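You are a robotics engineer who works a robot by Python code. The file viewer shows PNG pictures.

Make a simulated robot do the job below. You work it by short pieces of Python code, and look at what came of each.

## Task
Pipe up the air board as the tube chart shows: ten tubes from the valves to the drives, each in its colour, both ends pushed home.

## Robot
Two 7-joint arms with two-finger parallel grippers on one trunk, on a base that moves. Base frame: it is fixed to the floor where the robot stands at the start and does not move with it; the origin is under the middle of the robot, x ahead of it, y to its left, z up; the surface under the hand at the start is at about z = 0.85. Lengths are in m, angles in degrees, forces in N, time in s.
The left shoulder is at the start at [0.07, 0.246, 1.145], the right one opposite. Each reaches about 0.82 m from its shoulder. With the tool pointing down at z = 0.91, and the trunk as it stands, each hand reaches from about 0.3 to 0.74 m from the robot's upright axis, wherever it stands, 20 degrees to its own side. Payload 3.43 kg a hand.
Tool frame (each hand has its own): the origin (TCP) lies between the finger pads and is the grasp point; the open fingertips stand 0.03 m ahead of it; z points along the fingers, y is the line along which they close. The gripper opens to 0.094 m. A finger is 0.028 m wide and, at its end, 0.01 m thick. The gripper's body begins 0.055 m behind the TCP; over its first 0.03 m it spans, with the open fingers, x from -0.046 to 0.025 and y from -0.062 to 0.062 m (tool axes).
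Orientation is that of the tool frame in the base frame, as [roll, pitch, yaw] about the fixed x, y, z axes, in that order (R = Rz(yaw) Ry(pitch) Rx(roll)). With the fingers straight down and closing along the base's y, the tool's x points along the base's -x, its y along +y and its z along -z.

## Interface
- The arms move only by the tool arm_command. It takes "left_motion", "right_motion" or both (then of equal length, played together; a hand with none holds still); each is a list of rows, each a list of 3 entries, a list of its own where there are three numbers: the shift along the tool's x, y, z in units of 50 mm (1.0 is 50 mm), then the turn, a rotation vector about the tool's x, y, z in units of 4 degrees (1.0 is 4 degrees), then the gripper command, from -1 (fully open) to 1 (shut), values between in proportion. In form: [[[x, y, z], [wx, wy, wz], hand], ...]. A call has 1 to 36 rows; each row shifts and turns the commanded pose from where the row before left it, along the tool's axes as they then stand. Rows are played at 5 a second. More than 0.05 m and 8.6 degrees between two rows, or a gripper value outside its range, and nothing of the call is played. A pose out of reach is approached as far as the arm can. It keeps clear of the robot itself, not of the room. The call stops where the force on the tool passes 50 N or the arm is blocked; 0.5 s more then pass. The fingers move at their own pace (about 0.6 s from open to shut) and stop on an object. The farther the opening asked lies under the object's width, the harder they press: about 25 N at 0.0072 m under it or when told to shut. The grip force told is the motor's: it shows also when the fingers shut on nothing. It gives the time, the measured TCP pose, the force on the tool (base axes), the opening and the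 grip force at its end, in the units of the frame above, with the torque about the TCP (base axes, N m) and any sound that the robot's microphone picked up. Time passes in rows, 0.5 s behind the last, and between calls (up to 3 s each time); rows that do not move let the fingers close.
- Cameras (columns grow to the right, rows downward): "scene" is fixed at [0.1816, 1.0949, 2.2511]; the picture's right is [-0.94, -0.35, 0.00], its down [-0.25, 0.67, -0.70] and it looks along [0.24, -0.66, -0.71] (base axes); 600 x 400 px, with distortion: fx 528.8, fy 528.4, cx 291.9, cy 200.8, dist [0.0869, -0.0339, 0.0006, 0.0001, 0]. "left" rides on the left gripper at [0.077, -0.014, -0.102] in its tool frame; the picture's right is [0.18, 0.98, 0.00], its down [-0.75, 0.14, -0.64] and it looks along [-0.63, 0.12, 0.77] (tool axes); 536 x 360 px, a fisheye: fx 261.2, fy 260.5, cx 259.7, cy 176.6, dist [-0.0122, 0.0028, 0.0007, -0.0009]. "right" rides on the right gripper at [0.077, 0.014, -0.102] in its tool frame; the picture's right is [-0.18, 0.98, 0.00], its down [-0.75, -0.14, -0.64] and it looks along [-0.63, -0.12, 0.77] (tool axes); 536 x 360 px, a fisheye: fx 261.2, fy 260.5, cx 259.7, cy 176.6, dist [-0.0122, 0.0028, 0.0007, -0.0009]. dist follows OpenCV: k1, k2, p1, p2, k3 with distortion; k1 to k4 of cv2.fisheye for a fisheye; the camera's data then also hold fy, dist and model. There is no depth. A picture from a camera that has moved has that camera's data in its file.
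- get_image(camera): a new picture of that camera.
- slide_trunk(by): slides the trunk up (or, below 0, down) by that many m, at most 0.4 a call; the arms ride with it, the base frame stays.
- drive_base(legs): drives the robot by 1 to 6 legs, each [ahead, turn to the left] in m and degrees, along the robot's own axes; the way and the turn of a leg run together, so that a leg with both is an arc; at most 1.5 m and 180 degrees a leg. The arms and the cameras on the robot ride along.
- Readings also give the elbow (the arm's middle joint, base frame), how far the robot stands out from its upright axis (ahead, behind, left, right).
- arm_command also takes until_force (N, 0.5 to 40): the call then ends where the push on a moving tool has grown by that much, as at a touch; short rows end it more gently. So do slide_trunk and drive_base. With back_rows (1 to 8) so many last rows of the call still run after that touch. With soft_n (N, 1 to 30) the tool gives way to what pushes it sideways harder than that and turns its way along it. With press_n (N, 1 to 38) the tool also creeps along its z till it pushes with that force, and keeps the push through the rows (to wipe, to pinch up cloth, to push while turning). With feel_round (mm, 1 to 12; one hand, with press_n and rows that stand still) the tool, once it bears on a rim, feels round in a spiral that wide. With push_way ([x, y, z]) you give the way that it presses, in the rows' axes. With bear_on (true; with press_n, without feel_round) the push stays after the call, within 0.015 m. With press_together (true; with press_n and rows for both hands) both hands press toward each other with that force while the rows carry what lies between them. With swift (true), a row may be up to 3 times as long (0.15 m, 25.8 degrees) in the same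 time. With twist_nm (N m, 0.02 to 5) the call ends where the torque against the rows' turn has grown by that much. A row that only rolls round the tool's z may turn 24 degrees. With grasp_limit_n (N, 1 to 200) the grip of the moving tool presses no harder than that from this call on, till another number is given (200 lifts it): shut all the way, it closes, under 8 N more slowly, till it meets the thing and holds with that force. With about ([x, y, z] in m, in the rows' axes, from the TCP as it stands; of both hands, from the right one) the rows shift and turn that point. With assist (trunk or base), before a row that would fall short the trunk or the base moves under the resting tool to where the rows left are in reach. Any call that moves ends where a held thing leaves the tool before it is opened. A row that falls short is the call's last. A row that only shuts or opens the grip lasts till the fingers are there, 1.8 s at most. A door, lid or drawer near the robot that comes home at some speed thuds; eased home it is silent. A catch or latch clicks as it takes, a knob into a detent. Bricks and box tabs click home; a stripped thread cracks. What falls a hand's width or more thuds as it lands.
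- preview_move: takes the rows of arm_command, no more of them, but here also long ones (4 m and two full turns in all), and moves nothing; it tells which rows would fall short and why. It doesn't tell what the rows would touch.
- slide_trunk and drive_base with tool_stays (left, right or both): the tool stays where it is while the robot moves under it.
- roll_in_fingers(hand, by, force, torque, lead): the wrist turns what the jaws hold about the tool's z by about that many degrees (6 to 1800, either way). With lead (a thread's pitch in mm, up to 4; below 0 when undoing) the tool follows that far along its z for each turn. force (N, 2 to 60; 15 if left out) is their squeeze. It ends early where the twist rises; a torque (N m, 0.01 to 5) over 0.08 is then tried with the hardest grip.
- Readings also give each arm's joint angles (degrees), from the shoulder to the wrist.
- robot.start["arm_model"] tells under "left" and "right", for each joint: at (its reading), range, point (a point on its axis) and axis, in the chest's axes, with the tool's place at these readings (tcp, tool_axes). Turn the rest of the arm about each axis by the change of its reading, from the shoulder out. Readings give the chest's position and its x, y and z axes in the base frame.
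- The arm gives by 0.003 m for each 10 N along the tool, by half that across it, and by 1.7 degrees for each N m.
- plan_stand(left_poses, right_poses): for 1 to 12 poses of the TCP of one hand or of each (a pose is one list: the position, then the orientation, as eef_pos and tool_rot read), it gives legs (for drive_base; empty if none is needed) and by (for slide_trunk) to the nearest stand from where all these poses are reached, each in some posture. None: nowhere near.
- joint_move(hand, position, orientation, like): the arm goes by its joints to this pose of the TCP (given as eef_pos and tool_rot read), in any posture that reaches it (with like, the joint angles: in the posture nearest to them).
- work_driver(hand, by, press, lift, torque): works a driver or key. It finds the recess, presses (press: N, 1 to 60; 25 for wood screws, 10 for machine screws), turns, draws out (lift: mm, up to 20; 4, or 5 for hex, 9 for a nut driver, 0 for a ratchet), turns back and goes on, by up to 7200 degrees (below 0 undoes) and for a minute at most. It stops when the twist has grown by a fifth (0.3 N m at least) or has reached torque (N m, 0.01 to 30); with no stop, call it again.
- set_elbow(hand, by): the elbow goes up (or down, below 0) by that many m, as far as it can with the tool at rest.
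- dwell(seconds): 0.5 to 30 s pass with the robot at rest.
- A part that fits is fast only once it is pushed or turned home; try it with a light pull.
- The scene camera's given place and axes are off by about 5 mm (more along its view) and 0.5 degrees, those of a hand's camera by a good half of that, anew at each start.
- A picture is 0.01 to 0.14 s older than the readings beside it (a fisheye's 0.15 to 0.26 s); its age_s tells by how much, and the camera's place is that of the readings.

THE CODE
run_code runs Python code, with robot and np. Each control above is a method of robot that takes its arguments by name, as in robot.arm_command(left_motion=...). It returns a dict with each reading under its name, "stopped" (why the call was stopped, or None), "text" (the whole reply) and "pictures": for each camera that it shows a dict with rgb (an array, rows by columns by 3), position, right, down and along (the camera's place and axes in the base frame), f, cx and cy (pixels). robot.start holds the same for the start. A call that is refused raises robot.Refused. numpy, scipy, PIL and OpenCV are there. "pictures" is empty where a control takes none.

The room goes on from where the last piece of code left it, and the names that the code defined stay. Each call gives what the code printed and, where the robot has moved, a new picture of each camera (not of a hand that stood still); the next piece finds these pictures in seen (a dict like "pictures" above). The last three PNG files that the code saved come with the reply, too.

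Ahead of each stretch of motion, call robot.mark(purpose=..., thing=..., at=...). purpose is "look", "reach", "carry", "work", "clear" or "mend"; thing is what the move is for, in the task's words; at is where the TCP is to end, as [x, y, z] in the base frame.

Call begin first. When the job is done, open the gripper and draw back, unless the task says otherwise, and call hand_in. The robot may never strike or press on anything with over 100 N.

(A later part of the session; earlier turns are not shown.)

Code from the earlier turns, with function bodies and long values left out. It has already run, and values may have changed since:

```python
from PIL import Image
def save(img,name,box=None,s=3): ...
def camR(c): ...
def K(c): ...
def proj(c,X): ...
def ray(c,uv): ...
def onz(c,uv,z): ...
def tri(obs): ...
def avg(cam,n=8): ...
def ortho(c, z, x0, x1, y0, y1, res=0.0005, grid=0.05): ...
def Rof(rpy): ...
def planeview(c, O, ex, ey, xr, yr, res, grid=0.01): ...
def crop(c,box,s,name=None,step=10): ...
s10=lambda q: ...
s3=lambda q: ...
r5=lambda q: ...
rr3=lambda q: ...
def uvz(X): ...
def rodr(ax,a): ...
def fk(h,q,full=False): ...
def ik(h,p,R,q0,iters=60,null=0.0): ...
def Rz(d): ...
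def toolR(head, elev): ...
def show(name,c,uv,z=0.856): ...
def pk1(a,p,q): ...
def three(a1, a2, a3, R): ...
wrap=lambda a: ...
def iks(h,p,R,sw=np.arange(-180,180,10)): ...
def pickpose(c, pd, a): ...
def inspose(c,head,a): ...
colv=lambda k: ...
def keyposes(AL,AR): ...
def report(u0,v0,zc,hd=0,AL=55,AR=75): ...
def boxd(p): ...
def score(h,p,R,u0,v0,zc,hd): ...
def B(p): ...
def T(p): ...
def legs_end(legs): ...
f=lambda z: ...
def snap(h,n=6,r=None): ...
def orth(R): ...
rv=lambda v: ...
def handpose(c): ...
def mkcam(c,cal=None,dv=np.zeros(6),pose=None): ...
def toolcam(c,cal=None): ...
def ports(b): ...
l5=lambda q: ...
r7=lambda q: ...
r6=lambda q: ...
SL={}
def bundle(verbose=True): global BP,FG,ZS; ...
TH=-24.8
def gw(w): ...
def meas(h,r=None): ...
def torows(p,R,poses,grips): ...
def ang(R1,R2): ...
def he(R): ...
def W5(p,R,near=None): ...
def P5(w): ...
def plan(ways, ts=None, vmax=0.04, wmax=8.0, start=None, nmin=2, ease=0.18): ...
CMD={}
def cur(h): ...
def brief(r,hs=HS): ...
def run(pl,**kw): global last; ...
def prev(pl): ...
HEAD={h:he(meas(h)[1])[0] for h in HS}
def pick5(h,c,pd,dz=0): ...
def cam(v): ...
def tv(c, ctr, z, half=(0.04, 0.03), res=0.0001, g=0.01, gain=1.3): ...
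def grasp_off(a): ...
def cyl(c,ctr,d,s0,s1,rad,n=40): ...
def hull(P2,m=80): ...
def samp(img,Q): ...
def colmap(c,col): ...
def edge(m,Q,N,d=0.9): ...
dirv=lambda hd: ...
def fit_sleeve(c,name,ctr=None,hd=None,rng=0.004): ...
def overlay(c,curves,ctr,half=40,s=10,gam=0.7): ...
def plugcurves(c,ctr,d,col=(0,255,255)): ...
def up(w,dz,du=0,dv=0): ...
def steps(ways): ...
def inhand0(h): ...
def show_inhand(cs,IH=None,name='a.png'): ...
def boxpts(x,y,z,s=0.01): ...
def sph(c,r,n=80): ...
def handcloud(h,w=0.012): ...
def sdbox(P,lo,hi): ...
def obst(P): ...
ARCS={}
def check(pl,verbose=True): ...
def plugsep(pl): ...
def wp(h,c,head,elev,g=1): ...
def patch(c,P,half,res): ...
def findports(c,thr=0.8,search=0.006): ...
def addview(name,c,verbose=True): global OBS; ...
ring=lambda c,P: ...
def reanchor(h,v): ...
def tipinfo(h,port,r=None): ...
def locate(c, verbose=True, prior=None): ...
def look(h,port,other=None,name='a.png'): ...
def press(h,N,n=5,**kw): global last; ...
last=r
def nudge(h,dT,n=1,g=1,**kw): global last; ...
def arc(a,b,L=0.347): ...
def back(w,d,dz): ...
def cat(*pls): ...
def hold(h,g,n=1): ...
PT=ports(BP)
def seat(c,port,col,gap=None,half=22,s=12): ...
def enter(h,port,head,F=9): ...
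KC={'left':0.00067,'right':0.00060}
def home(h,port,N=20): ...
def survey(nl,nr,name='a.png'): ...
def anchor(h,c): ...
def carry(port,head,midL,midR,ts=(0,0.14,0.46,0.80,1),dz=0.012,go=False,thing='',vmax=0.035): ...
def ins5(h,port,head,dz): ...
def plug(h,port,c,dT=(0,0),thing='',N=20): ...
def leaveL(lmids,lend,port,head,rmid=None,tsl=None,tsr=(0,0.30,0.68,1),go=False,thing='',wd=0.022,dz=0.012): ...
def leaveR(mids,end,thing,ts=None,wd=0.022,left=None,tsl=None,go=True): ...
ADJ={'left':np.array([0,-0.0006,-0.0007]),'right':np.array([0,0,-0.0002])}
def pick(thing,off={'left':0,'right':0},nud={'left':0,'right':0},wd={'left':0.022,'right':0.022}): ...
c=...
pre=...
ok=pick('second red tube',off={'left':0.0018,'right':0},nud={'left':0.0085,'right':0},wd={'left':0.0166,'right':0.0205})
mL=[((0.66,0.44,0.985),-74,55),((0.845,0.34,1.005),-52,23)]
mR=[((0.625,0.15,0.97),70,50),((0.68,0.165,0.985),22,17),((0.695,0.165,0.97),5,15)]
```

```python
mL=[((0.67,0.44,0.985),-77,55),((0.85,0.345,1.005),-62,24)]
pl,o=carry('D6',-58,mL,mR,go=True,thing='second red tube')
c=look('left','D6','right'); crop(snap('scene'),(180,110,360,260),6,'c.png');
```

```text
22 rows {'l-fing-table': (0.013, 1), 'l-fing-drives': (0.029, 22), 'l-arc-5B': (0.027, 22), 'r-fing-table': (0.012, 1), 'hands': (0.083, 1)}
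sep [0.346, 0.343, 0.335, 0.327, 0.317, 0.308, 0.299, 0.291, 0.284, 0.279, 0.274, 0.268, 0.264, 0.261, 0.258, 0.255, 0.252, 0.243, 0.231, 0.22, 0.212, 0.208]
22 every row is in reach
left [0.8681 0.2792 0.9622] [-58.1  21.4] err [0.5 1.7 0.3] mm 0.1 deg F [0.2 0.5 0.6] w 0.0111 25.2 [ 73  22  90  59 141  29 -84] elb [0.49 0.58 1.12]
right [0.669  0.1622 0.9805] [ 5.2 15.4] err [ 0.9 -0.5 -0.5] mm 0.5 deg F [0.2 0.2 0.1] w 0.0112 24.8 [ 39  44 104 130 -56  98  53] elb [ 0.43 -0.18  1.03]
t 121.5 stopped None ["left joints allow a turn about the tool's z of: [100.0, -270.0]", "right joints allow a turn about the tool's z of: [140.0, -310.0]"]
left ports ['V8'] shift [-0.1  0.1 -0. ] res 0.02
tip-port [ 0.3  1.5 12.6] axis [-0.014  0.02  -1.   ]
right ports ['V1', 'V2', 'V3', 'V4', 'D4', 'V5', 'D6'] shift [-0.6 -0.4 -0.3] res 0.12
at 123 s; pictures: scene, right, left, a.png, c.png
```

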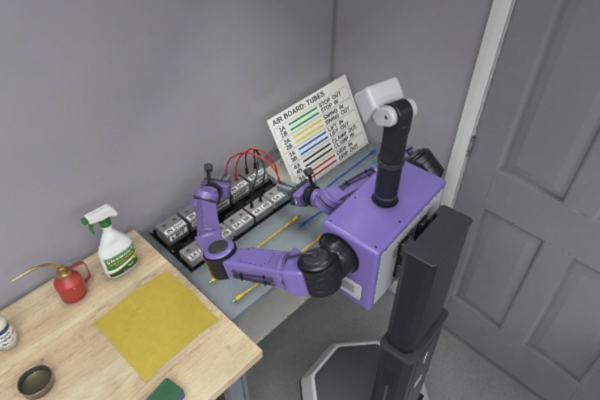

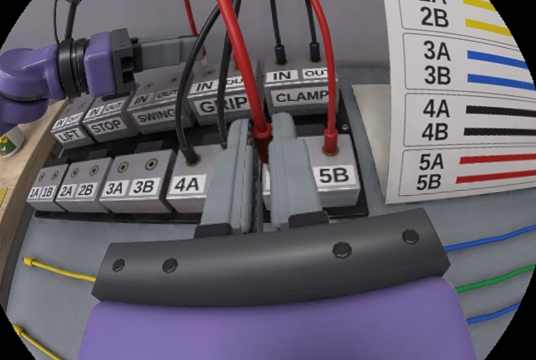

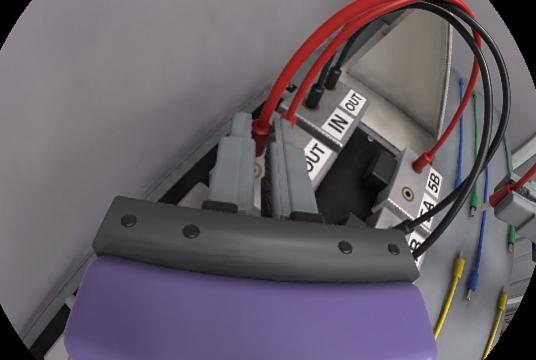

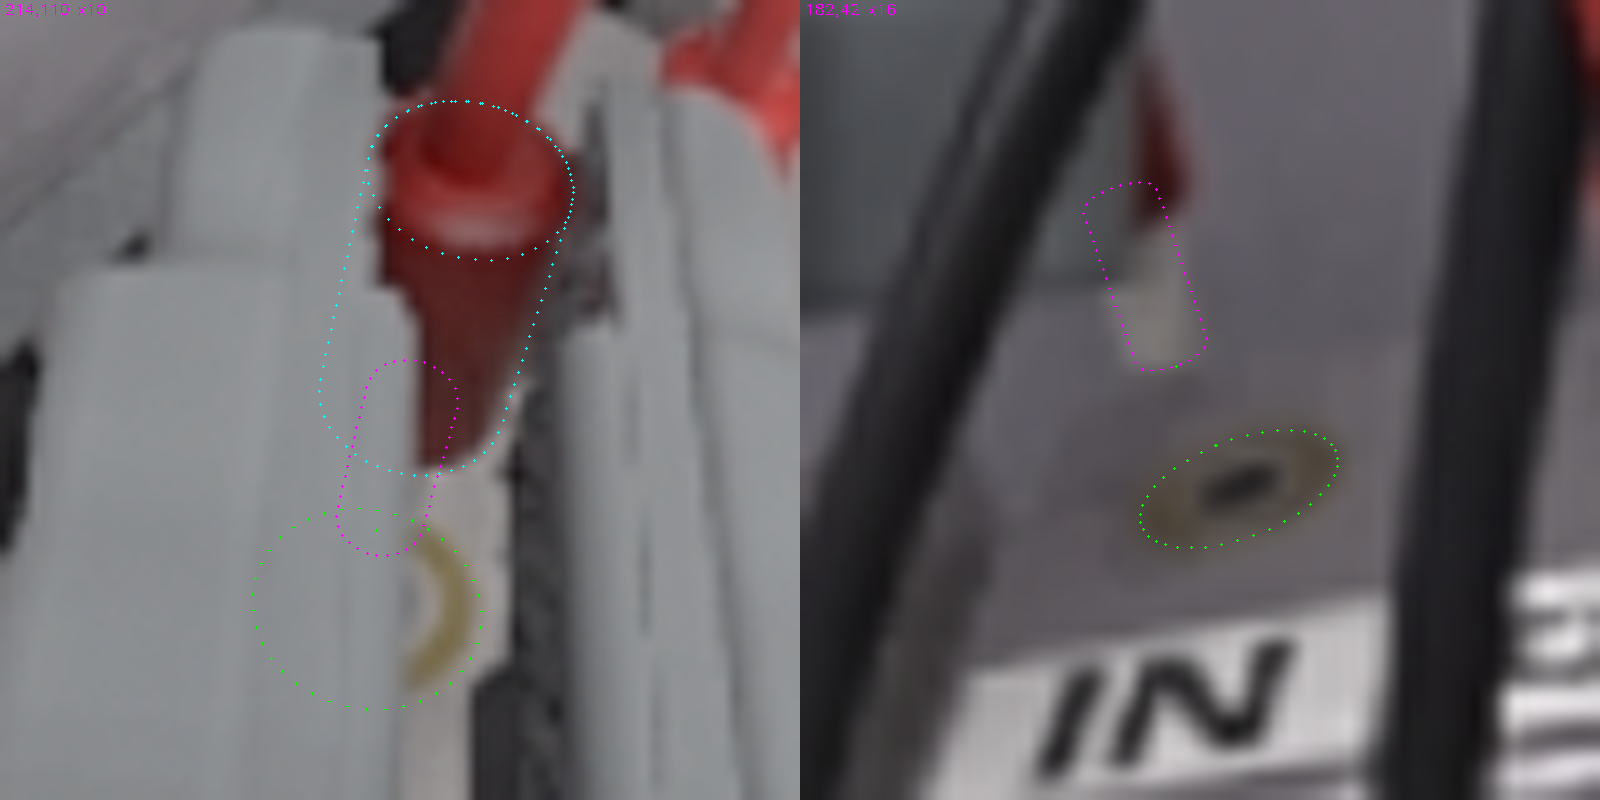

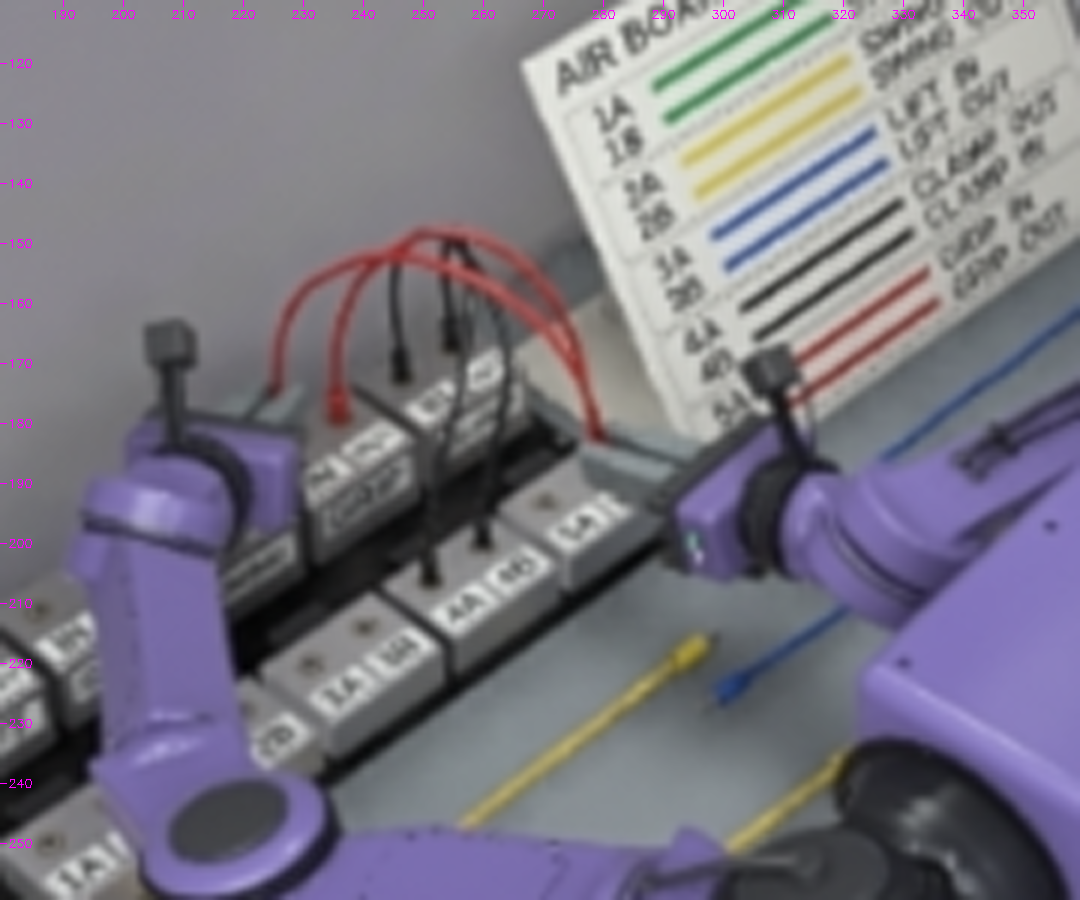

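```python
def home(h,port,N=20):
    r=press(h,N,6); snapd='snap' in r['text']; fz=r[h+'_force'][2]
    c=locate(snap(h,2),False); ctr,d=inhand0(h); z1=T(c['P']+c['R']@(ctr+0.027*d)-PT[port])[2]
    print('snap',snapd,'depth',round(z1*1000,1))
    if not snapd: return False
    r=nudge(h,(0,0,(fz+4.5)*KC[h]),4); f2=r[h+'_force'][2]
    c=locate(snap(h,2),False); z2=T(c['P']+c['R']@(ctr+0.027*d)-PT[port])[2]
    print('pull',f2,'depth',round(z2*1000,1))
    CMD[h]=P5(ins5(h,port,HEAD[h],z2-f2*KC[h]))
    return z2<-0.0128 and f2<-1
ok=plug('left','D6',c,(-0.4,0.2),'red tube into GRIP IN'); print(ok)
if ok:
    pre=pick5('left',T(SL['yel1L']),90,0.04)
    pl,o=leaveL([[0.77,0.41,1.005,-66,40],[0.64,0.505,0.97,-87,96]],pre,'V8',0,go=True,thing='red tube to 5A',tsr=(0,0.2,0.6,1))
    c=look('right','V8'); z,im=seat(c,'D6','red',0); Image.fromarray(im).save('c.png')
```

```text
left [0.8668 0.2769 0.9439] [-57.9  21. ] err [-0.8 -0.5  3. ] mm 0.4 deg F [0.7 1.1 3.8] w 0.0111 24.6 [ 70  20  92  56 141  30 -88] elb [0.48 0.57 1.1 ]
t 124.7 stopped None ["left joints allow a turn about the tool's z of: [90.0, -270.0]"]
entered [-0.1 -1.  -6.4]
left [0.8674 0.2771 0.9338] [-58.   20.3]  F [ 0.7  4.2 14.2] w 0.0111 24.8 [ 68  19  94  54 141  31 -91] elb [0.48 0.56 1.09]
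t 126.5 stopped None ["left joints allow a turn about the tool's z of: [90.0, -270.0]", 'heard: snap']
snap True depth -16.0
left [0.8661 0.2764 0.9329] [-57.9  21.5]  F [-1.2  2.5 -5.4] w 0.0111 25.4 [ 69  20  92  55 140  30 -88] elb [0.48 0.57 1.1 ]
t 127.5 stopped None ["left joints allow a turn about the tool's z of: [90.0, -270.0]"]
pull -5.4 depth -16.2
True
17 rows {'l-body-drives': (0.007, 1), 'l-fing-drives': (0.004, 1), 'l-arc-5B': (0.026, 1), 'r-fing-valves': (0.029, 17), 'r-arc-5B': (0.021, 15), 'hands': (0.136, 1)}
17 every row is in reach
left [0.6228 0.5232 0.9218] [-89.8 110. ] err [ 1.2 -0.5 -1.2] mm 0.2 deg F [ 0.2  0.4 -0.2] w 0.0221 0.1 [122  35  35 110  72  78 -54] elb [0.43 0.64 1.31]
right [0.7226 0.1629 0.9388] [ 0.1 15.3] err [-1.7  2.1 -0.7] mm 0.3 deg F [ 0.5 -0.1 -0.1] w 0.0112 25.0 [ 40  39 104 116 -55  93  60] elb [ 0.45 -0.16  1.02]
t 132.2 stopped None ["left joints allow a turn about the tool's z of: [120.0, -300.0]", "right joints allow a turn about the tool's z of: [130.0, -320.0]"]
right ports ['V1', 'D1', 'V2', 'D2', 'V3', 'D3', 'V4', 'D4', 'V5'] shift [ 0.3 -0.6 -0.7] res 0.1
tip-port [-1.4  1.  11.1] axis [-0.004 -0.004 -1.   ]
at 132 s; pictures: scene, right, left, a.png, c.png
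```

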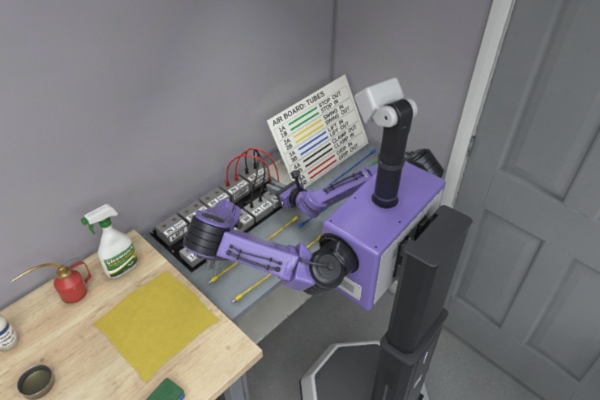

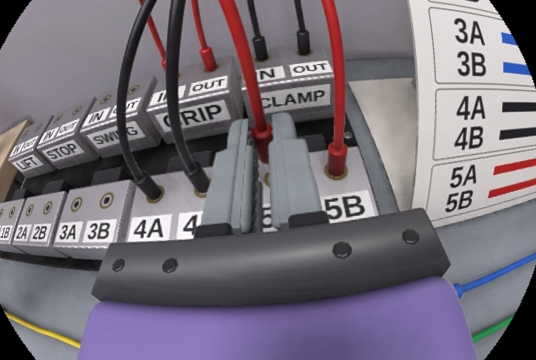

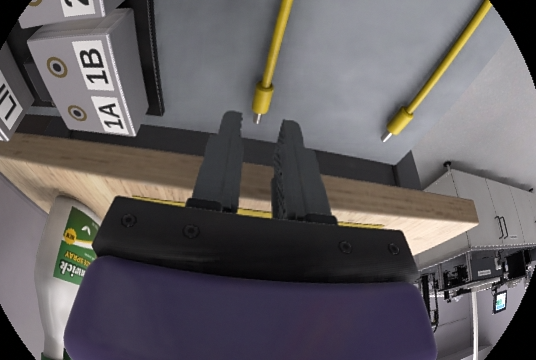

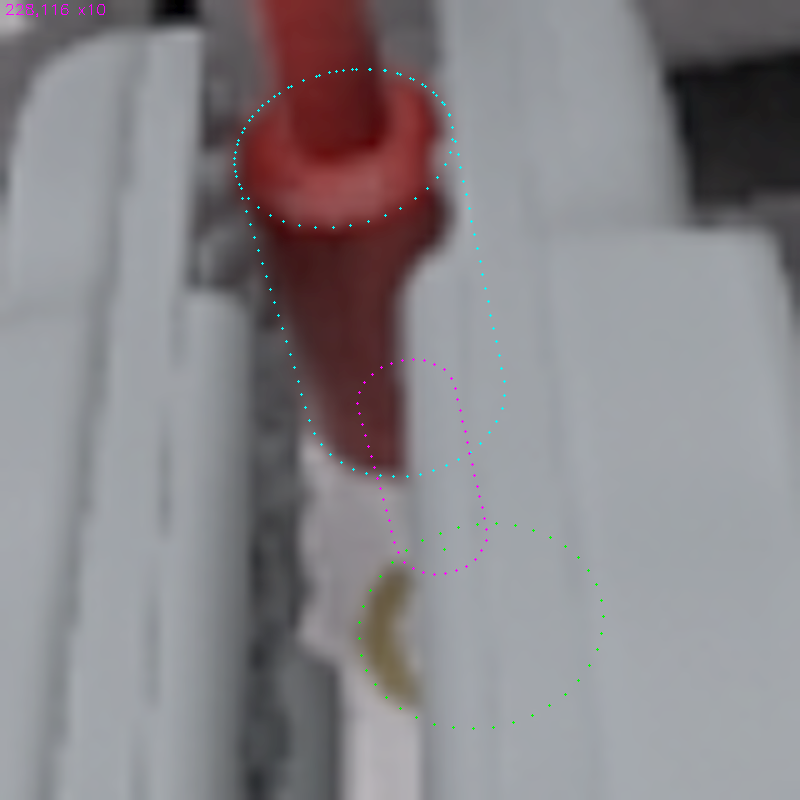

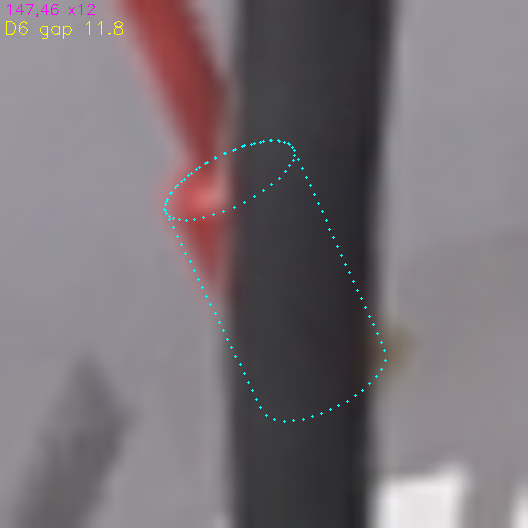

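```python
ok=plug('right','V8',c,(0,0),'red tube into 5A'); print(ok)
if ok:
    ARCS['5A']=arc('D6','V8')
    pre=pick5('right',T(SL['yel1R']),-90,0.04)
    pl,o=leaveR([[0.645,0.17,0.955,50,46],[0.622,0.178,0.945,85,95]],pre,'yellow tube',wd=0.021)
    survey('yel1L','yel1R')
```

```text
right [0.7262 0.1612 0.9193] [-0.  15.3] err [1.9 0.3 0.8] mm 0.1 deg F [ 2.2 -0.6  2.7] w 0.0112 25.3 [ 39  38 103 113 -56  91  63] elb [ 0.44 -0.16  1.01]
t 134.0 stopped None ["right joints allow a turn about the tool's z of: [130.0, -320.0]"]
entered [ 0.6  0.2 -6.7]
right [0.726  0.1608 0.912 ] [-0.  14.5]  F [ 2.1 -2.2 12.4] w 0.0112 25.0 [ 39  38 102 111 -57  90  65] elb [ 0.45 -0.16  1.01]
t 135.4 stopped None ["right joints allow a turn about the tool's z of: [130.0, -320.0]", 'heard: snap']
snap True depth -15.6
right [0.7261 0.1603 0.9137] [ 0.1 16.1]  F [ 0.2 -0.2 -4.3] w 0.0112 25.0 [ 40  38 102 112 -55  91  64] elb [ 0.45 -0.16  1.01]
t 136.5 stopped None ["right joints allow a turn about the tool's z of: [130.0, -320.0]"]
pull -4.3 depth -15.4
True
21 rows {'r-fing-valves': (0.004, 1), 'r-arc-4B': (0.026, 1), 'r-arc-5B': (0.016, 1), 'r-arc-5A': (0.009, 1), 'hands': (0.078, 21)}
21 every row is in reach
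right [0.6232 0.1802 0.9233] [ 89.6 104.8] err [1.3 1.3 0.7] mm 0.5 deg F [-0.5  0.4 -0.7] w 0.021 0.0 [ 93  24  72 102  54 107 -41] elb [ 0.55 -0.09  1.2 ]
t 142.1 stopped None ["right joints allow a turn about the tool's z of: [260.0, -140.0]"]
yel1L [0.622  0.5364 0.8556] 91.7 score 6.4 moved [ 0.4 -0.4  0. ] pose-cmd [ 0.9 -1.  -0.8]
yel1R [0.622  0.1675 0.8556] -89.8 score 6.1 moved [ 0.1 -0.4  0. ] pose-cmd [0.3 1.  0.4]
at 142 s; pictures: scene, right, a.png
```

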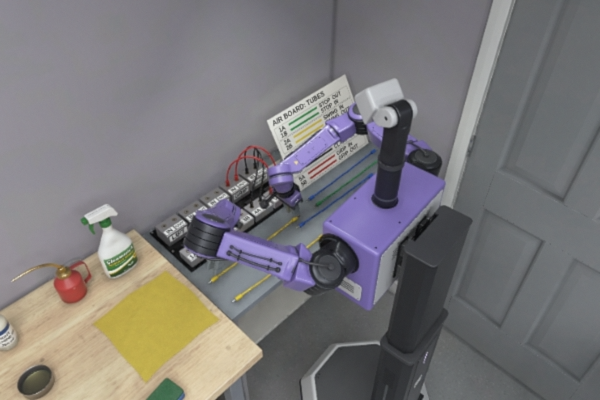

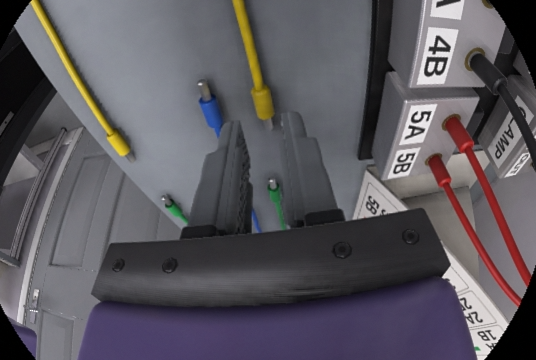

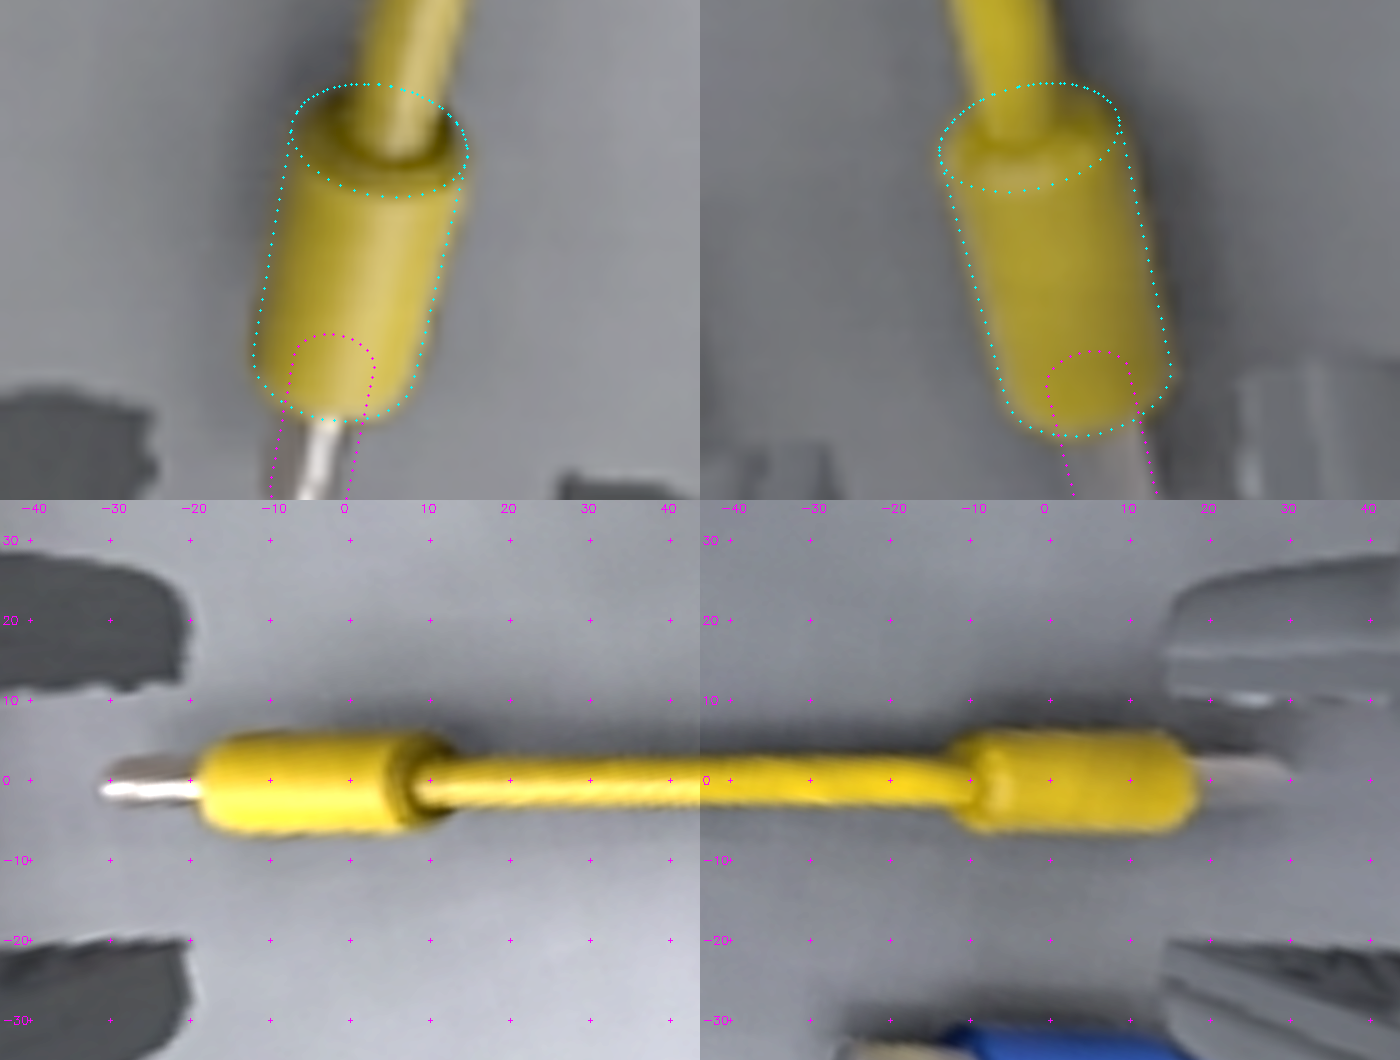

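```python
ADJ['right']=np.array([0,0.0003,0.0])
ok=pick('yellow tube',wd={'left':0.022,'right':0.021}); print(ok)
show_inhand([snap('left',4),snap('right',4)])
mL=[((0.71,0.50,0.965),-77,55),((0.85,0.385,0.975),-60,24)]; mR=[((0.655,0.225,0.955),72,50),((0.685,0.30,0.955),32,17),((0.70,0.335,0.945),20,15)]
pl,o=carry('D5',-55,mL,mR)
```

```text
left [0.6222 0.5238 0.884 ] [-88.5 110.1] err [-0.2  0.8  1.5] mm 0.2 deg F [0.1 0.9 0.8] w 0.0221 0.1 [115  33  35 107  70  75 -50] elb [0.45 0.64 1.29]
right [0.622  0.179  0.8846] [ 90.3 105.2] err [0.  0.2 2. ] mm 0.3 deg F [ 0.1 -0.5 -1.1] w 0.021 0.0 [ 88  23  71 100  50 104 -39] elb [ 0.55 -0.08  1.18]
t 143.7 stopped None ["left joints allow a turn about the tool's z of: [120.0, -300.0]", "right joints allow a turn about the tool's z of: [270.0, -140.0]"]
left [0.6222 0.5237 0.884 ] [-88.5 110.1] err [-0.1  0.7  1.5] mm 0.2 deg F [-0.4 -0.2  1. ] w 0.0113 24.5 [115  33  35 107  70  75 -49] elb [0.45 0.64 1.29]
right [0.622  0.179  0.8844] [ 90.3 105.2] err [0.  0.2 1.8] mm 0.3 deg F [ 0.3 -0.3  0. ] w 0.0109 25.1 [ 88  23  71 100  50 104 -39] elb [ 0.55 -0.08  1.18]
t 144.5 stopped None ["left joints allow a turn about the tool's z of: [120.0, -300.0]", "right joints allow a turn about the tool's z of: [270.0, -140.0]"]
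True
20 rows {'l-fing-table': (0.013, 1), 'l-fing-drives': (0.029, 20), 'r-fing-table': (0.013, 1), 'hands': (0.063, 20)}
sep [0.345, 0.342, 0.334, 0.324, 0.314, 0.303, 0.292, 0.281, 0.271, 0.26, 0.246, 0.232, 0.219, 0.207, 0.197, 0.19, 0.183, 0.181, 0.183, 0.184]
20 every row is in reach
at 145 s; pictures: scene, right, left, a.png
```

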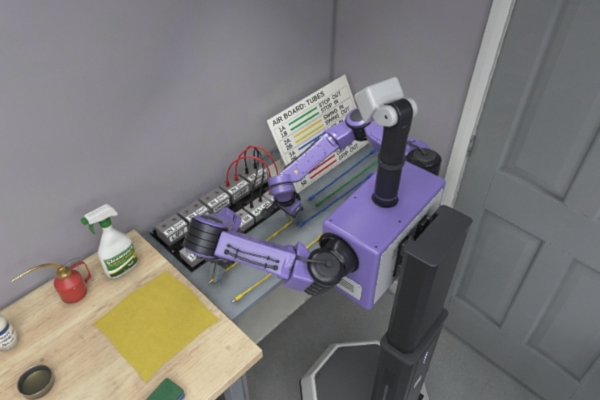

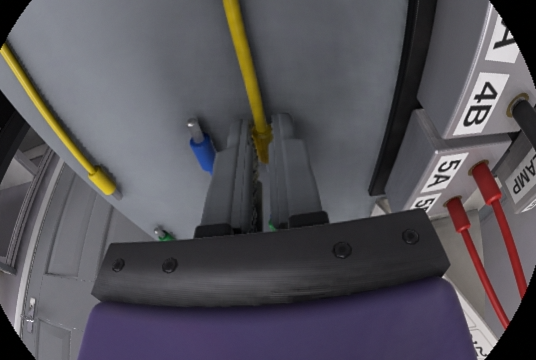

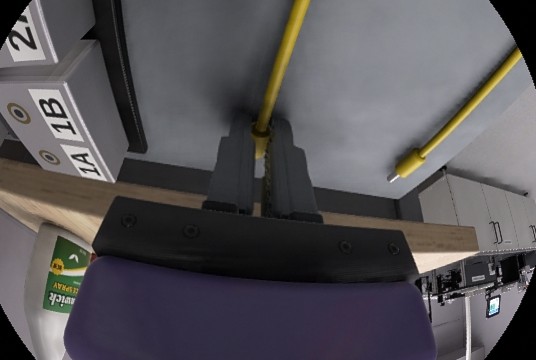

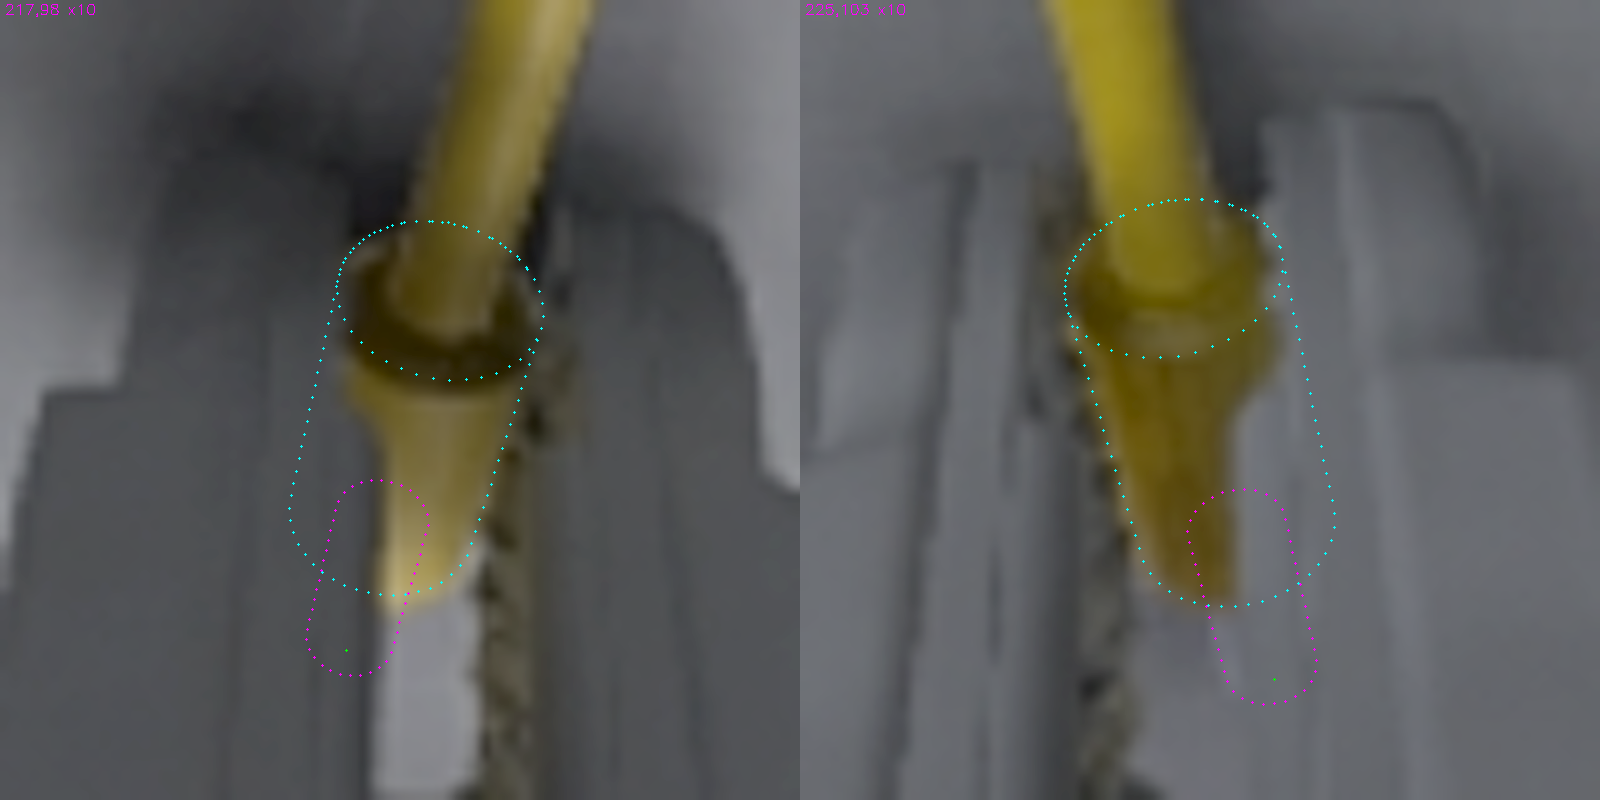

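```python
pl,o=carry('D5',-55,mL,mR,go=True,thing='yellow tube')
c=look('left','D5','right'); crop(snap('scene'),(150,120,330,290),6,'c.png');
```

```text
20 rows {'l-fing-table': (0.013, 1), 'l-fing-drives': (0.029, 20), 'r-fing-table': (0.013, 1), 'hands': (0.063, 20)}
sep [0.345, 0.342, 0.334, 0.324, 0.314, 0.303, 0.292, 0.281, 0.271, 0.26, 0.246, 0.232, 0.219, 0.207, 0.197, 0.19, 0.183, 0.181, 0.183, 0.184]
20 every row is in reach
left [0.866  0.3287 0.9612] [-55.2  21.2] err [-0.5 -0.1 -0.7] mm 0.2 deg F [0.8 0.2 0. ] w 0.0113 24.6 [ 73  29  90  63 143  29 -85] elb [0.47 0.61 1.12]
right [0.6732 0.3263 0.9566] [20.1 15.1] err [-1.4  0.5  0.6] mm 0.1 deg F [-0.9 -0.3  0. ] w 0.0109 25.0 [ 30  17 110 110 -54  78  46] elb [ 0.43 -0.06  0.95]
t 149.1 stopped None ["left joints allow a turn about the tool's z of: [100.0, -270.0]", "right joints allow a turn about the tool's z of: [150.0, -300.0]"]
left ports [] shift [0. 0. 0.] res None
tip-port [-0.4  0.1 11.1] axis [-0.014  0.018 -1.   ]
right ports ['V0', 'D0', 'V1', 'D1', 'V2', 'V3', 'D4', 'V5', 'D5'] shift [-0.7 -0.2 -0.4] res 0.16
at 149 s; pictures: scene, right, left, a.png, c.png
```

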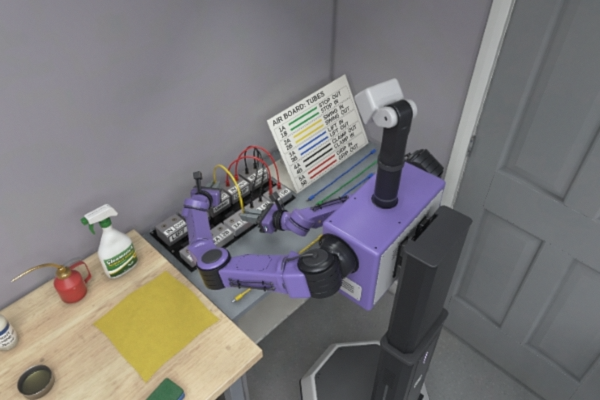

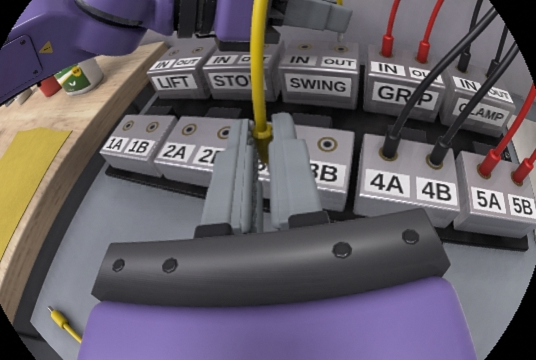

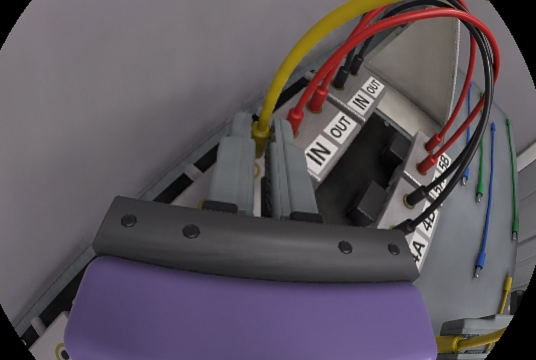

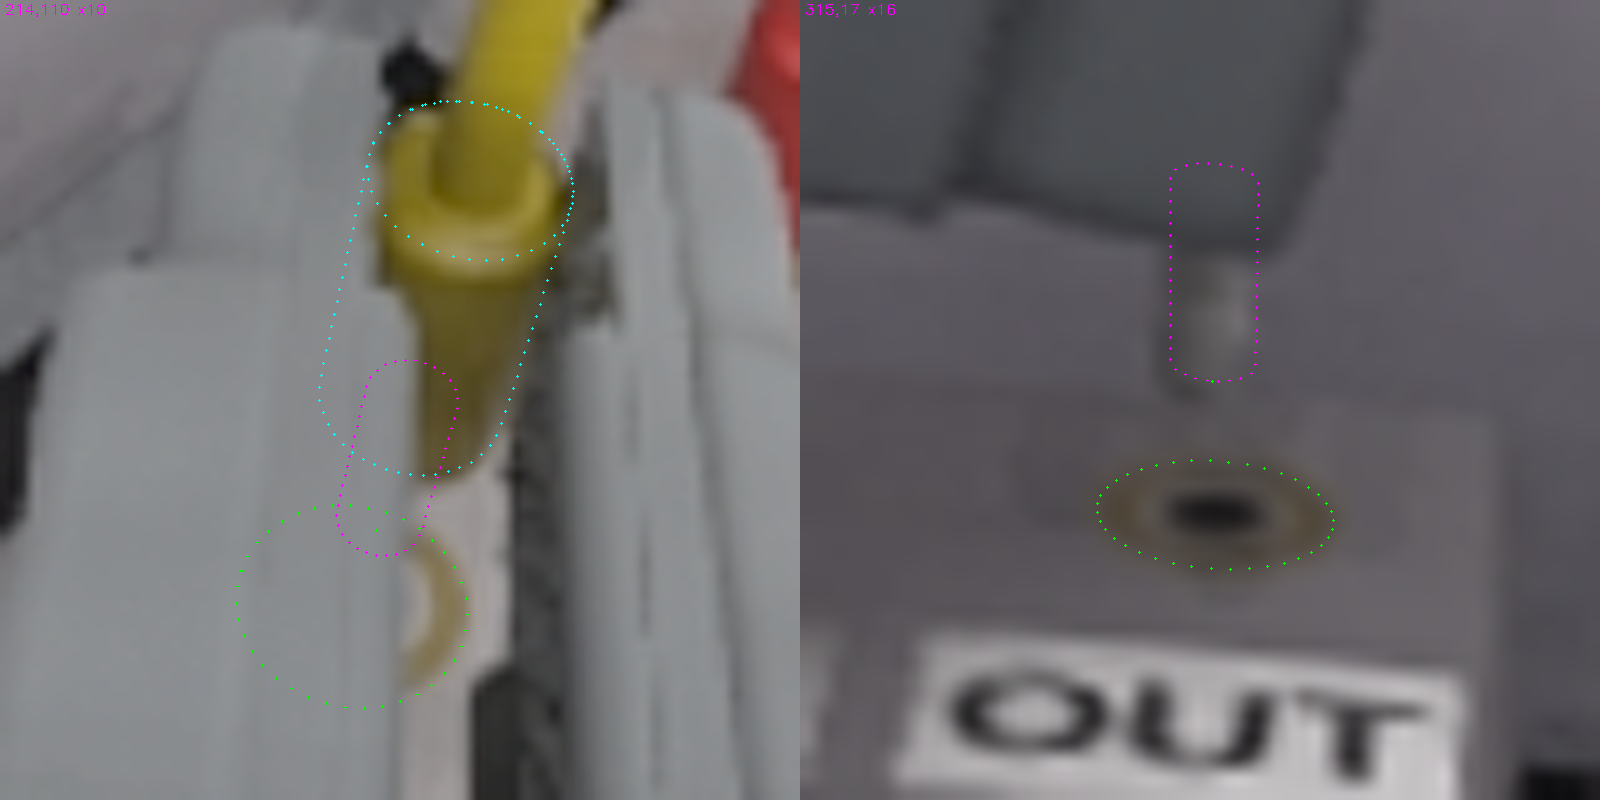

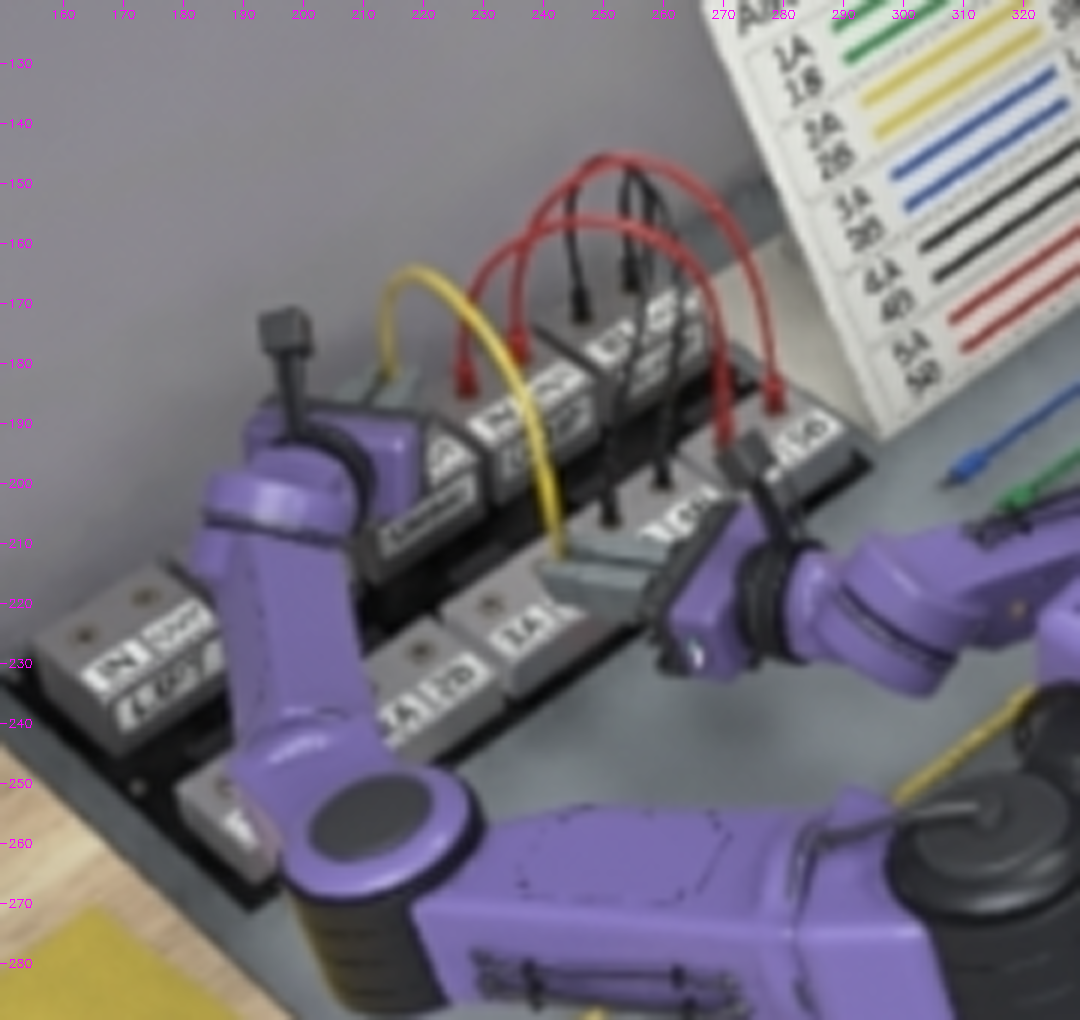

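```python
ok=plug('left','D5',c,(-0.3,0.5),'yellow tube into SWING OUT'); print(ok)
def swivels(h,w,hd=None,zc=None):
    ch=np.array(last['chest position']); Rc=Rz(last['robot x, y, heading'][2] if hd is None else TH+hd)
    if zc: ch[2]=zc
    p,R=P5(w)
    for s,q,mg,E,W_ in iks(h,Rc.T@(p-ch),Rc.T@R,np.arange(-75,91,15)):
        if q[5]>0: print('  sw',s,'mg',int(mg),np.round(q).astype(int),'elb',T(ch+Rc@E).round(2),'chest',round(float(boxd(E+(W_-E)*np.linspace(0,1,6)[:,None]).min()),2))
for port,hd in (('V3',22),('V2',25)):
    print(port); swivels('right',ins5('right',port,hd,-0.02))
```

```text
left [0.8663 0.3283 0.9431] [-54.6  21.2] err [-0.2 -0.4  2.2] mm 0.4 deg F [-2.   1.7  2.8] w 0.0113 24.7 [ 69  27  94  60 140  30 -86] elb [0.47 0.6  1.1 ]
t 151.1 stopped None ["left joints allow a turn about the tool's z of: [90.0, -270.0]"]
entered [ 0.4 -0.6 -7.2]
left [0.8667 0.328  0.9343] [-54.6  20.5]  F [-0.7  2.4 15.4] w 0.0113 25.1 [ 67  26  96  58 140  30 -90] elb [0.47 0.6  1.09]
t 152.6 stopped None ["left joints allow a turn about the tool's z of: [90.0, -270.0]", 'heard: snap']
snap True depth -14.1
left [0.8665 0.3273 0.9362] [-54.8  21.5]  F [-2.2  0.6 -4.1] w 0.0113 24.9 [ 68  27  94  60 139  30 -87] elb [0.47 0.6  1.1 ]
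t 153.8 stopped None ["left joints allow a turn about the tool's z of: [90.0, -270.0]"]
pull -4.1 depth -14.3
True
V3
  sw -75 mg 18 [ 20  -4 127  84 -57  52  46] elb [0.38 0.04 0.93] chest 0.15
  sw -60 mg 24 [ 29   1 117  84 -54  59  53] elb [0.42 0.02 0.95] chest 0.16
  sw -45 mg 28 [ 39   5 105  84 -50  65  60] elb [0.46 0.   0.98] chest 0.17
  sw -30 mg 30 [ 49   7  94  84 -45  71  68] elb [ 0.49 -0.    1.01] chest 0.18
  sw -15 mg 29 [ 60   7  82  84 -40  75  77] elb [0.52 0.   1.05] chest 0.19
  sw 0 mg 27 [ 70   4  70  84 -33  78  85] elb [0.54 0.01 1.09] chest 0.2
  sw 15 mg 22 [ 80   0  59  84 -26  80  95] elb [0.55 0.04 1.13] chest 0.21
  sw 30 mg 16 [ 89  -7  49  84 -18  80 105] elb [0.55 0.06 1.17] chest 0.21
  sw 45 mg 8 [ 96 -14  40  84 -10  78 116] elb [0.54 0.1  1.21] chest 0.2
  sw 60 mg 0 [103 -23  32  84  -1  75 127] elb [0.52 0.13 1.23] chest 0.18
V2
  sw -75 mg 13 [ 23  -9 126  76 -57  49  48] elb [0.39 0.07 0.95] chest 0.14
  sw -60 mg 18 [ 32  -4 115  76 -53  55  55] elb [0.43 0.05 0.96] chest 0.14
  sw -45 mg 21 [ 41  -1 104  76 -49  61  62] elb [0.46 0.03 0.98] chest 0.15
  sw -30 mg 23 [ 51   0  93  76 -43  66  70] elb [0.49 0.03 1.02] chest 0.16
  sw -15 mg 22 [ 60   0  82  76 -37  70  78] elb [0.52 0.04 1.05] chest 0.18
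  sw 0 mg 20 [ 70  -2  71  76 -30  73  87] elb [0.53 0.05 1.09] chest 0.19
  sw 15 mg 16 [ 79  -7  60  76 -23  74  96] elb [0.54 0.07 1.13] chest 0.2
  sw 30 mg 10 [ 87 -12  50  76 -15  74 106] elb [0.54 0.09 1.16] chest 0.2
  sw 45 mg 3 [ 94 -19  41  76  -7  72 116] elb [0.53 0.12 1.2 ] chest 0.19
at 154 s; pictures: scene, left
```

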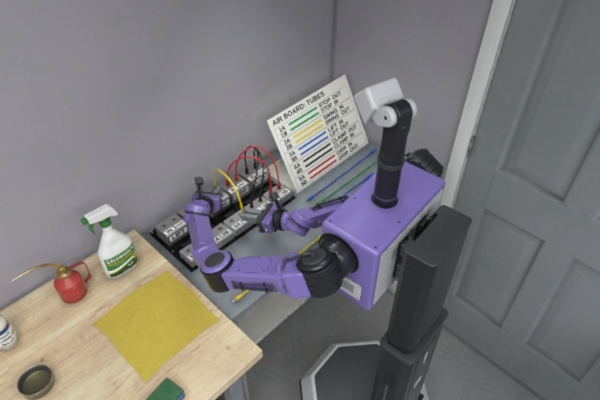

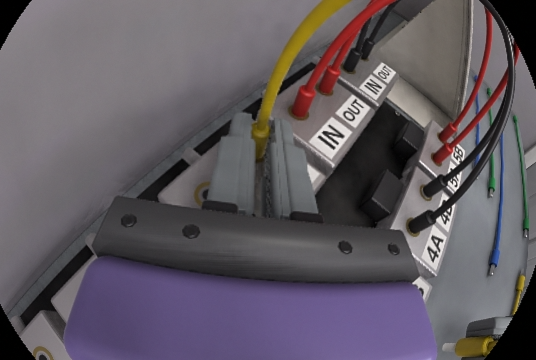

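```python
robot.mark(purpose='carry',thing='yellow tube to 2B',at=[float(x) for x in B(ins5('right','V3',22,0.012)[:3])])
r=robot.set_elbow(hand='right',by=0.07); last=r; brief(r,['right'])
pre=pick5('left',T(SL['yel2L']),90,0.04)
pl,o=leaveL([[0.74,0.46,1.0,-62,38],[0.56,0.53,0.98,-86,92]],pre,'V3',22,tsr=(0,0.45,0.75,1))
waitL=[0.54,0.55,0.985,-88,95]
pl,o=leaveL([[0.74,0.47,1.0,-62,35],[0.60,0.545,1.0,-80,72]],waitL,'V3',22,tsr=(0,0.40,0.72,1),tsl=[0,0.14,0.45,0.78,1])
```

```text
right [0.6733 0.3255 0.9565] [20.3 15.1] err [-1.4 -0.2  0.5] mm 0.3 deg F [-0.4 -0.6  0.5] w 0.0109 24.8 [ 53  21  90 110 -47  88  61] elb [ 0.5  -0.07  1.03]
t 155.3 stopped None []
18 rows {'l-body-drives': (0.008, 1), 'l-fing-drives': (0.005, 1), 'r-fing-valves': (0.029, 18), 'hands': (0.009, 18)}
18 every row is in reach
17 rows {'l-body-drives': (0.008, 1), 'l-fing-drives': (0.005, 1), 'r-fing-valves': (0.029, 17), 'hands': (0.061, 1)}
17 every row is in reach
at 155 s; pictures: scene
```

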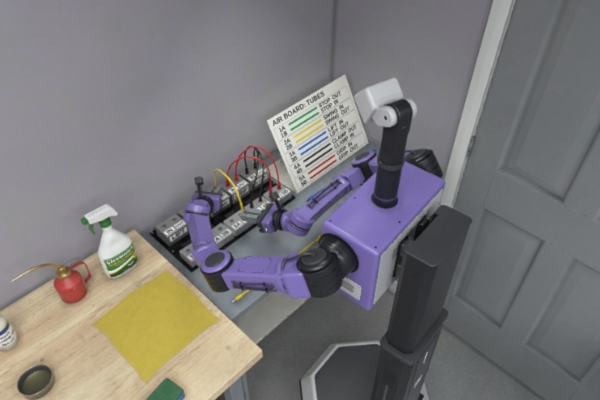

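```python
pl,o=leaveL([[0.74,0.47,1.0,-62,35],[0.60,0.545,1.0,-80,72]],waitL,'V3',22,tsr=(0,0.40,0.72,1),tsl=[0,0.14,0.45,0.78,1],go=True,thing='yellow tube to 2B')
c=look('right','V3')
ims=[seat(c,p_,col,0,20,10)[1] for p_,col in (('D5','yel'),('D6','red'),('D7','red'),('V6','blk'))]; Image.fromarray(np.hstack(ims)).save('c.png')
```

```text
17 rows {'l-body-drives': (0.008, 1), 'l-fing-drives': (0.005, 1), 'r-fing-valves': (0.029, 17), 'hands': (0.061, 1)}
17 every row is in reach
left [0.5402 0.5472 0.9856] [-88.   95.3] err [ 0.2 -2.8  0.6] mm 0.4 deg F [-0.1 -0.4 -0.3] w 0.022 0.0 [114  76  61 130  54 103 -72] elb [0.29 0.76 1.23]
right [0.7245 0.3916 0.9409] [22.2 15.5] err [-2.   0.3  1.4] mm 0.4 deg F [-0.5 -0.   0.6] w 0.0109 25.3 [ 55   8  92  88 -40  75  66] elb [ 0.51 -0.01  1.03]
t 160.4 stopped None ["left joints allow a turn about the tool's z of: [100.0, -250.0]", "right joints allow a turn about the tool's z of: [130.0, -220.0]"]
right ports ['V0', 'D0', 'V1', 'D1', 'D2', 'D3', 'V4', 'D4'] shift [-1.  -0.7 -0.3] res 0.11
tip-port [-2.9 -0.2 12.1] axis [-0.007 -0.008 -1.   ]
at 160 s; pictures: scene, right, left, a.png, c.png
```

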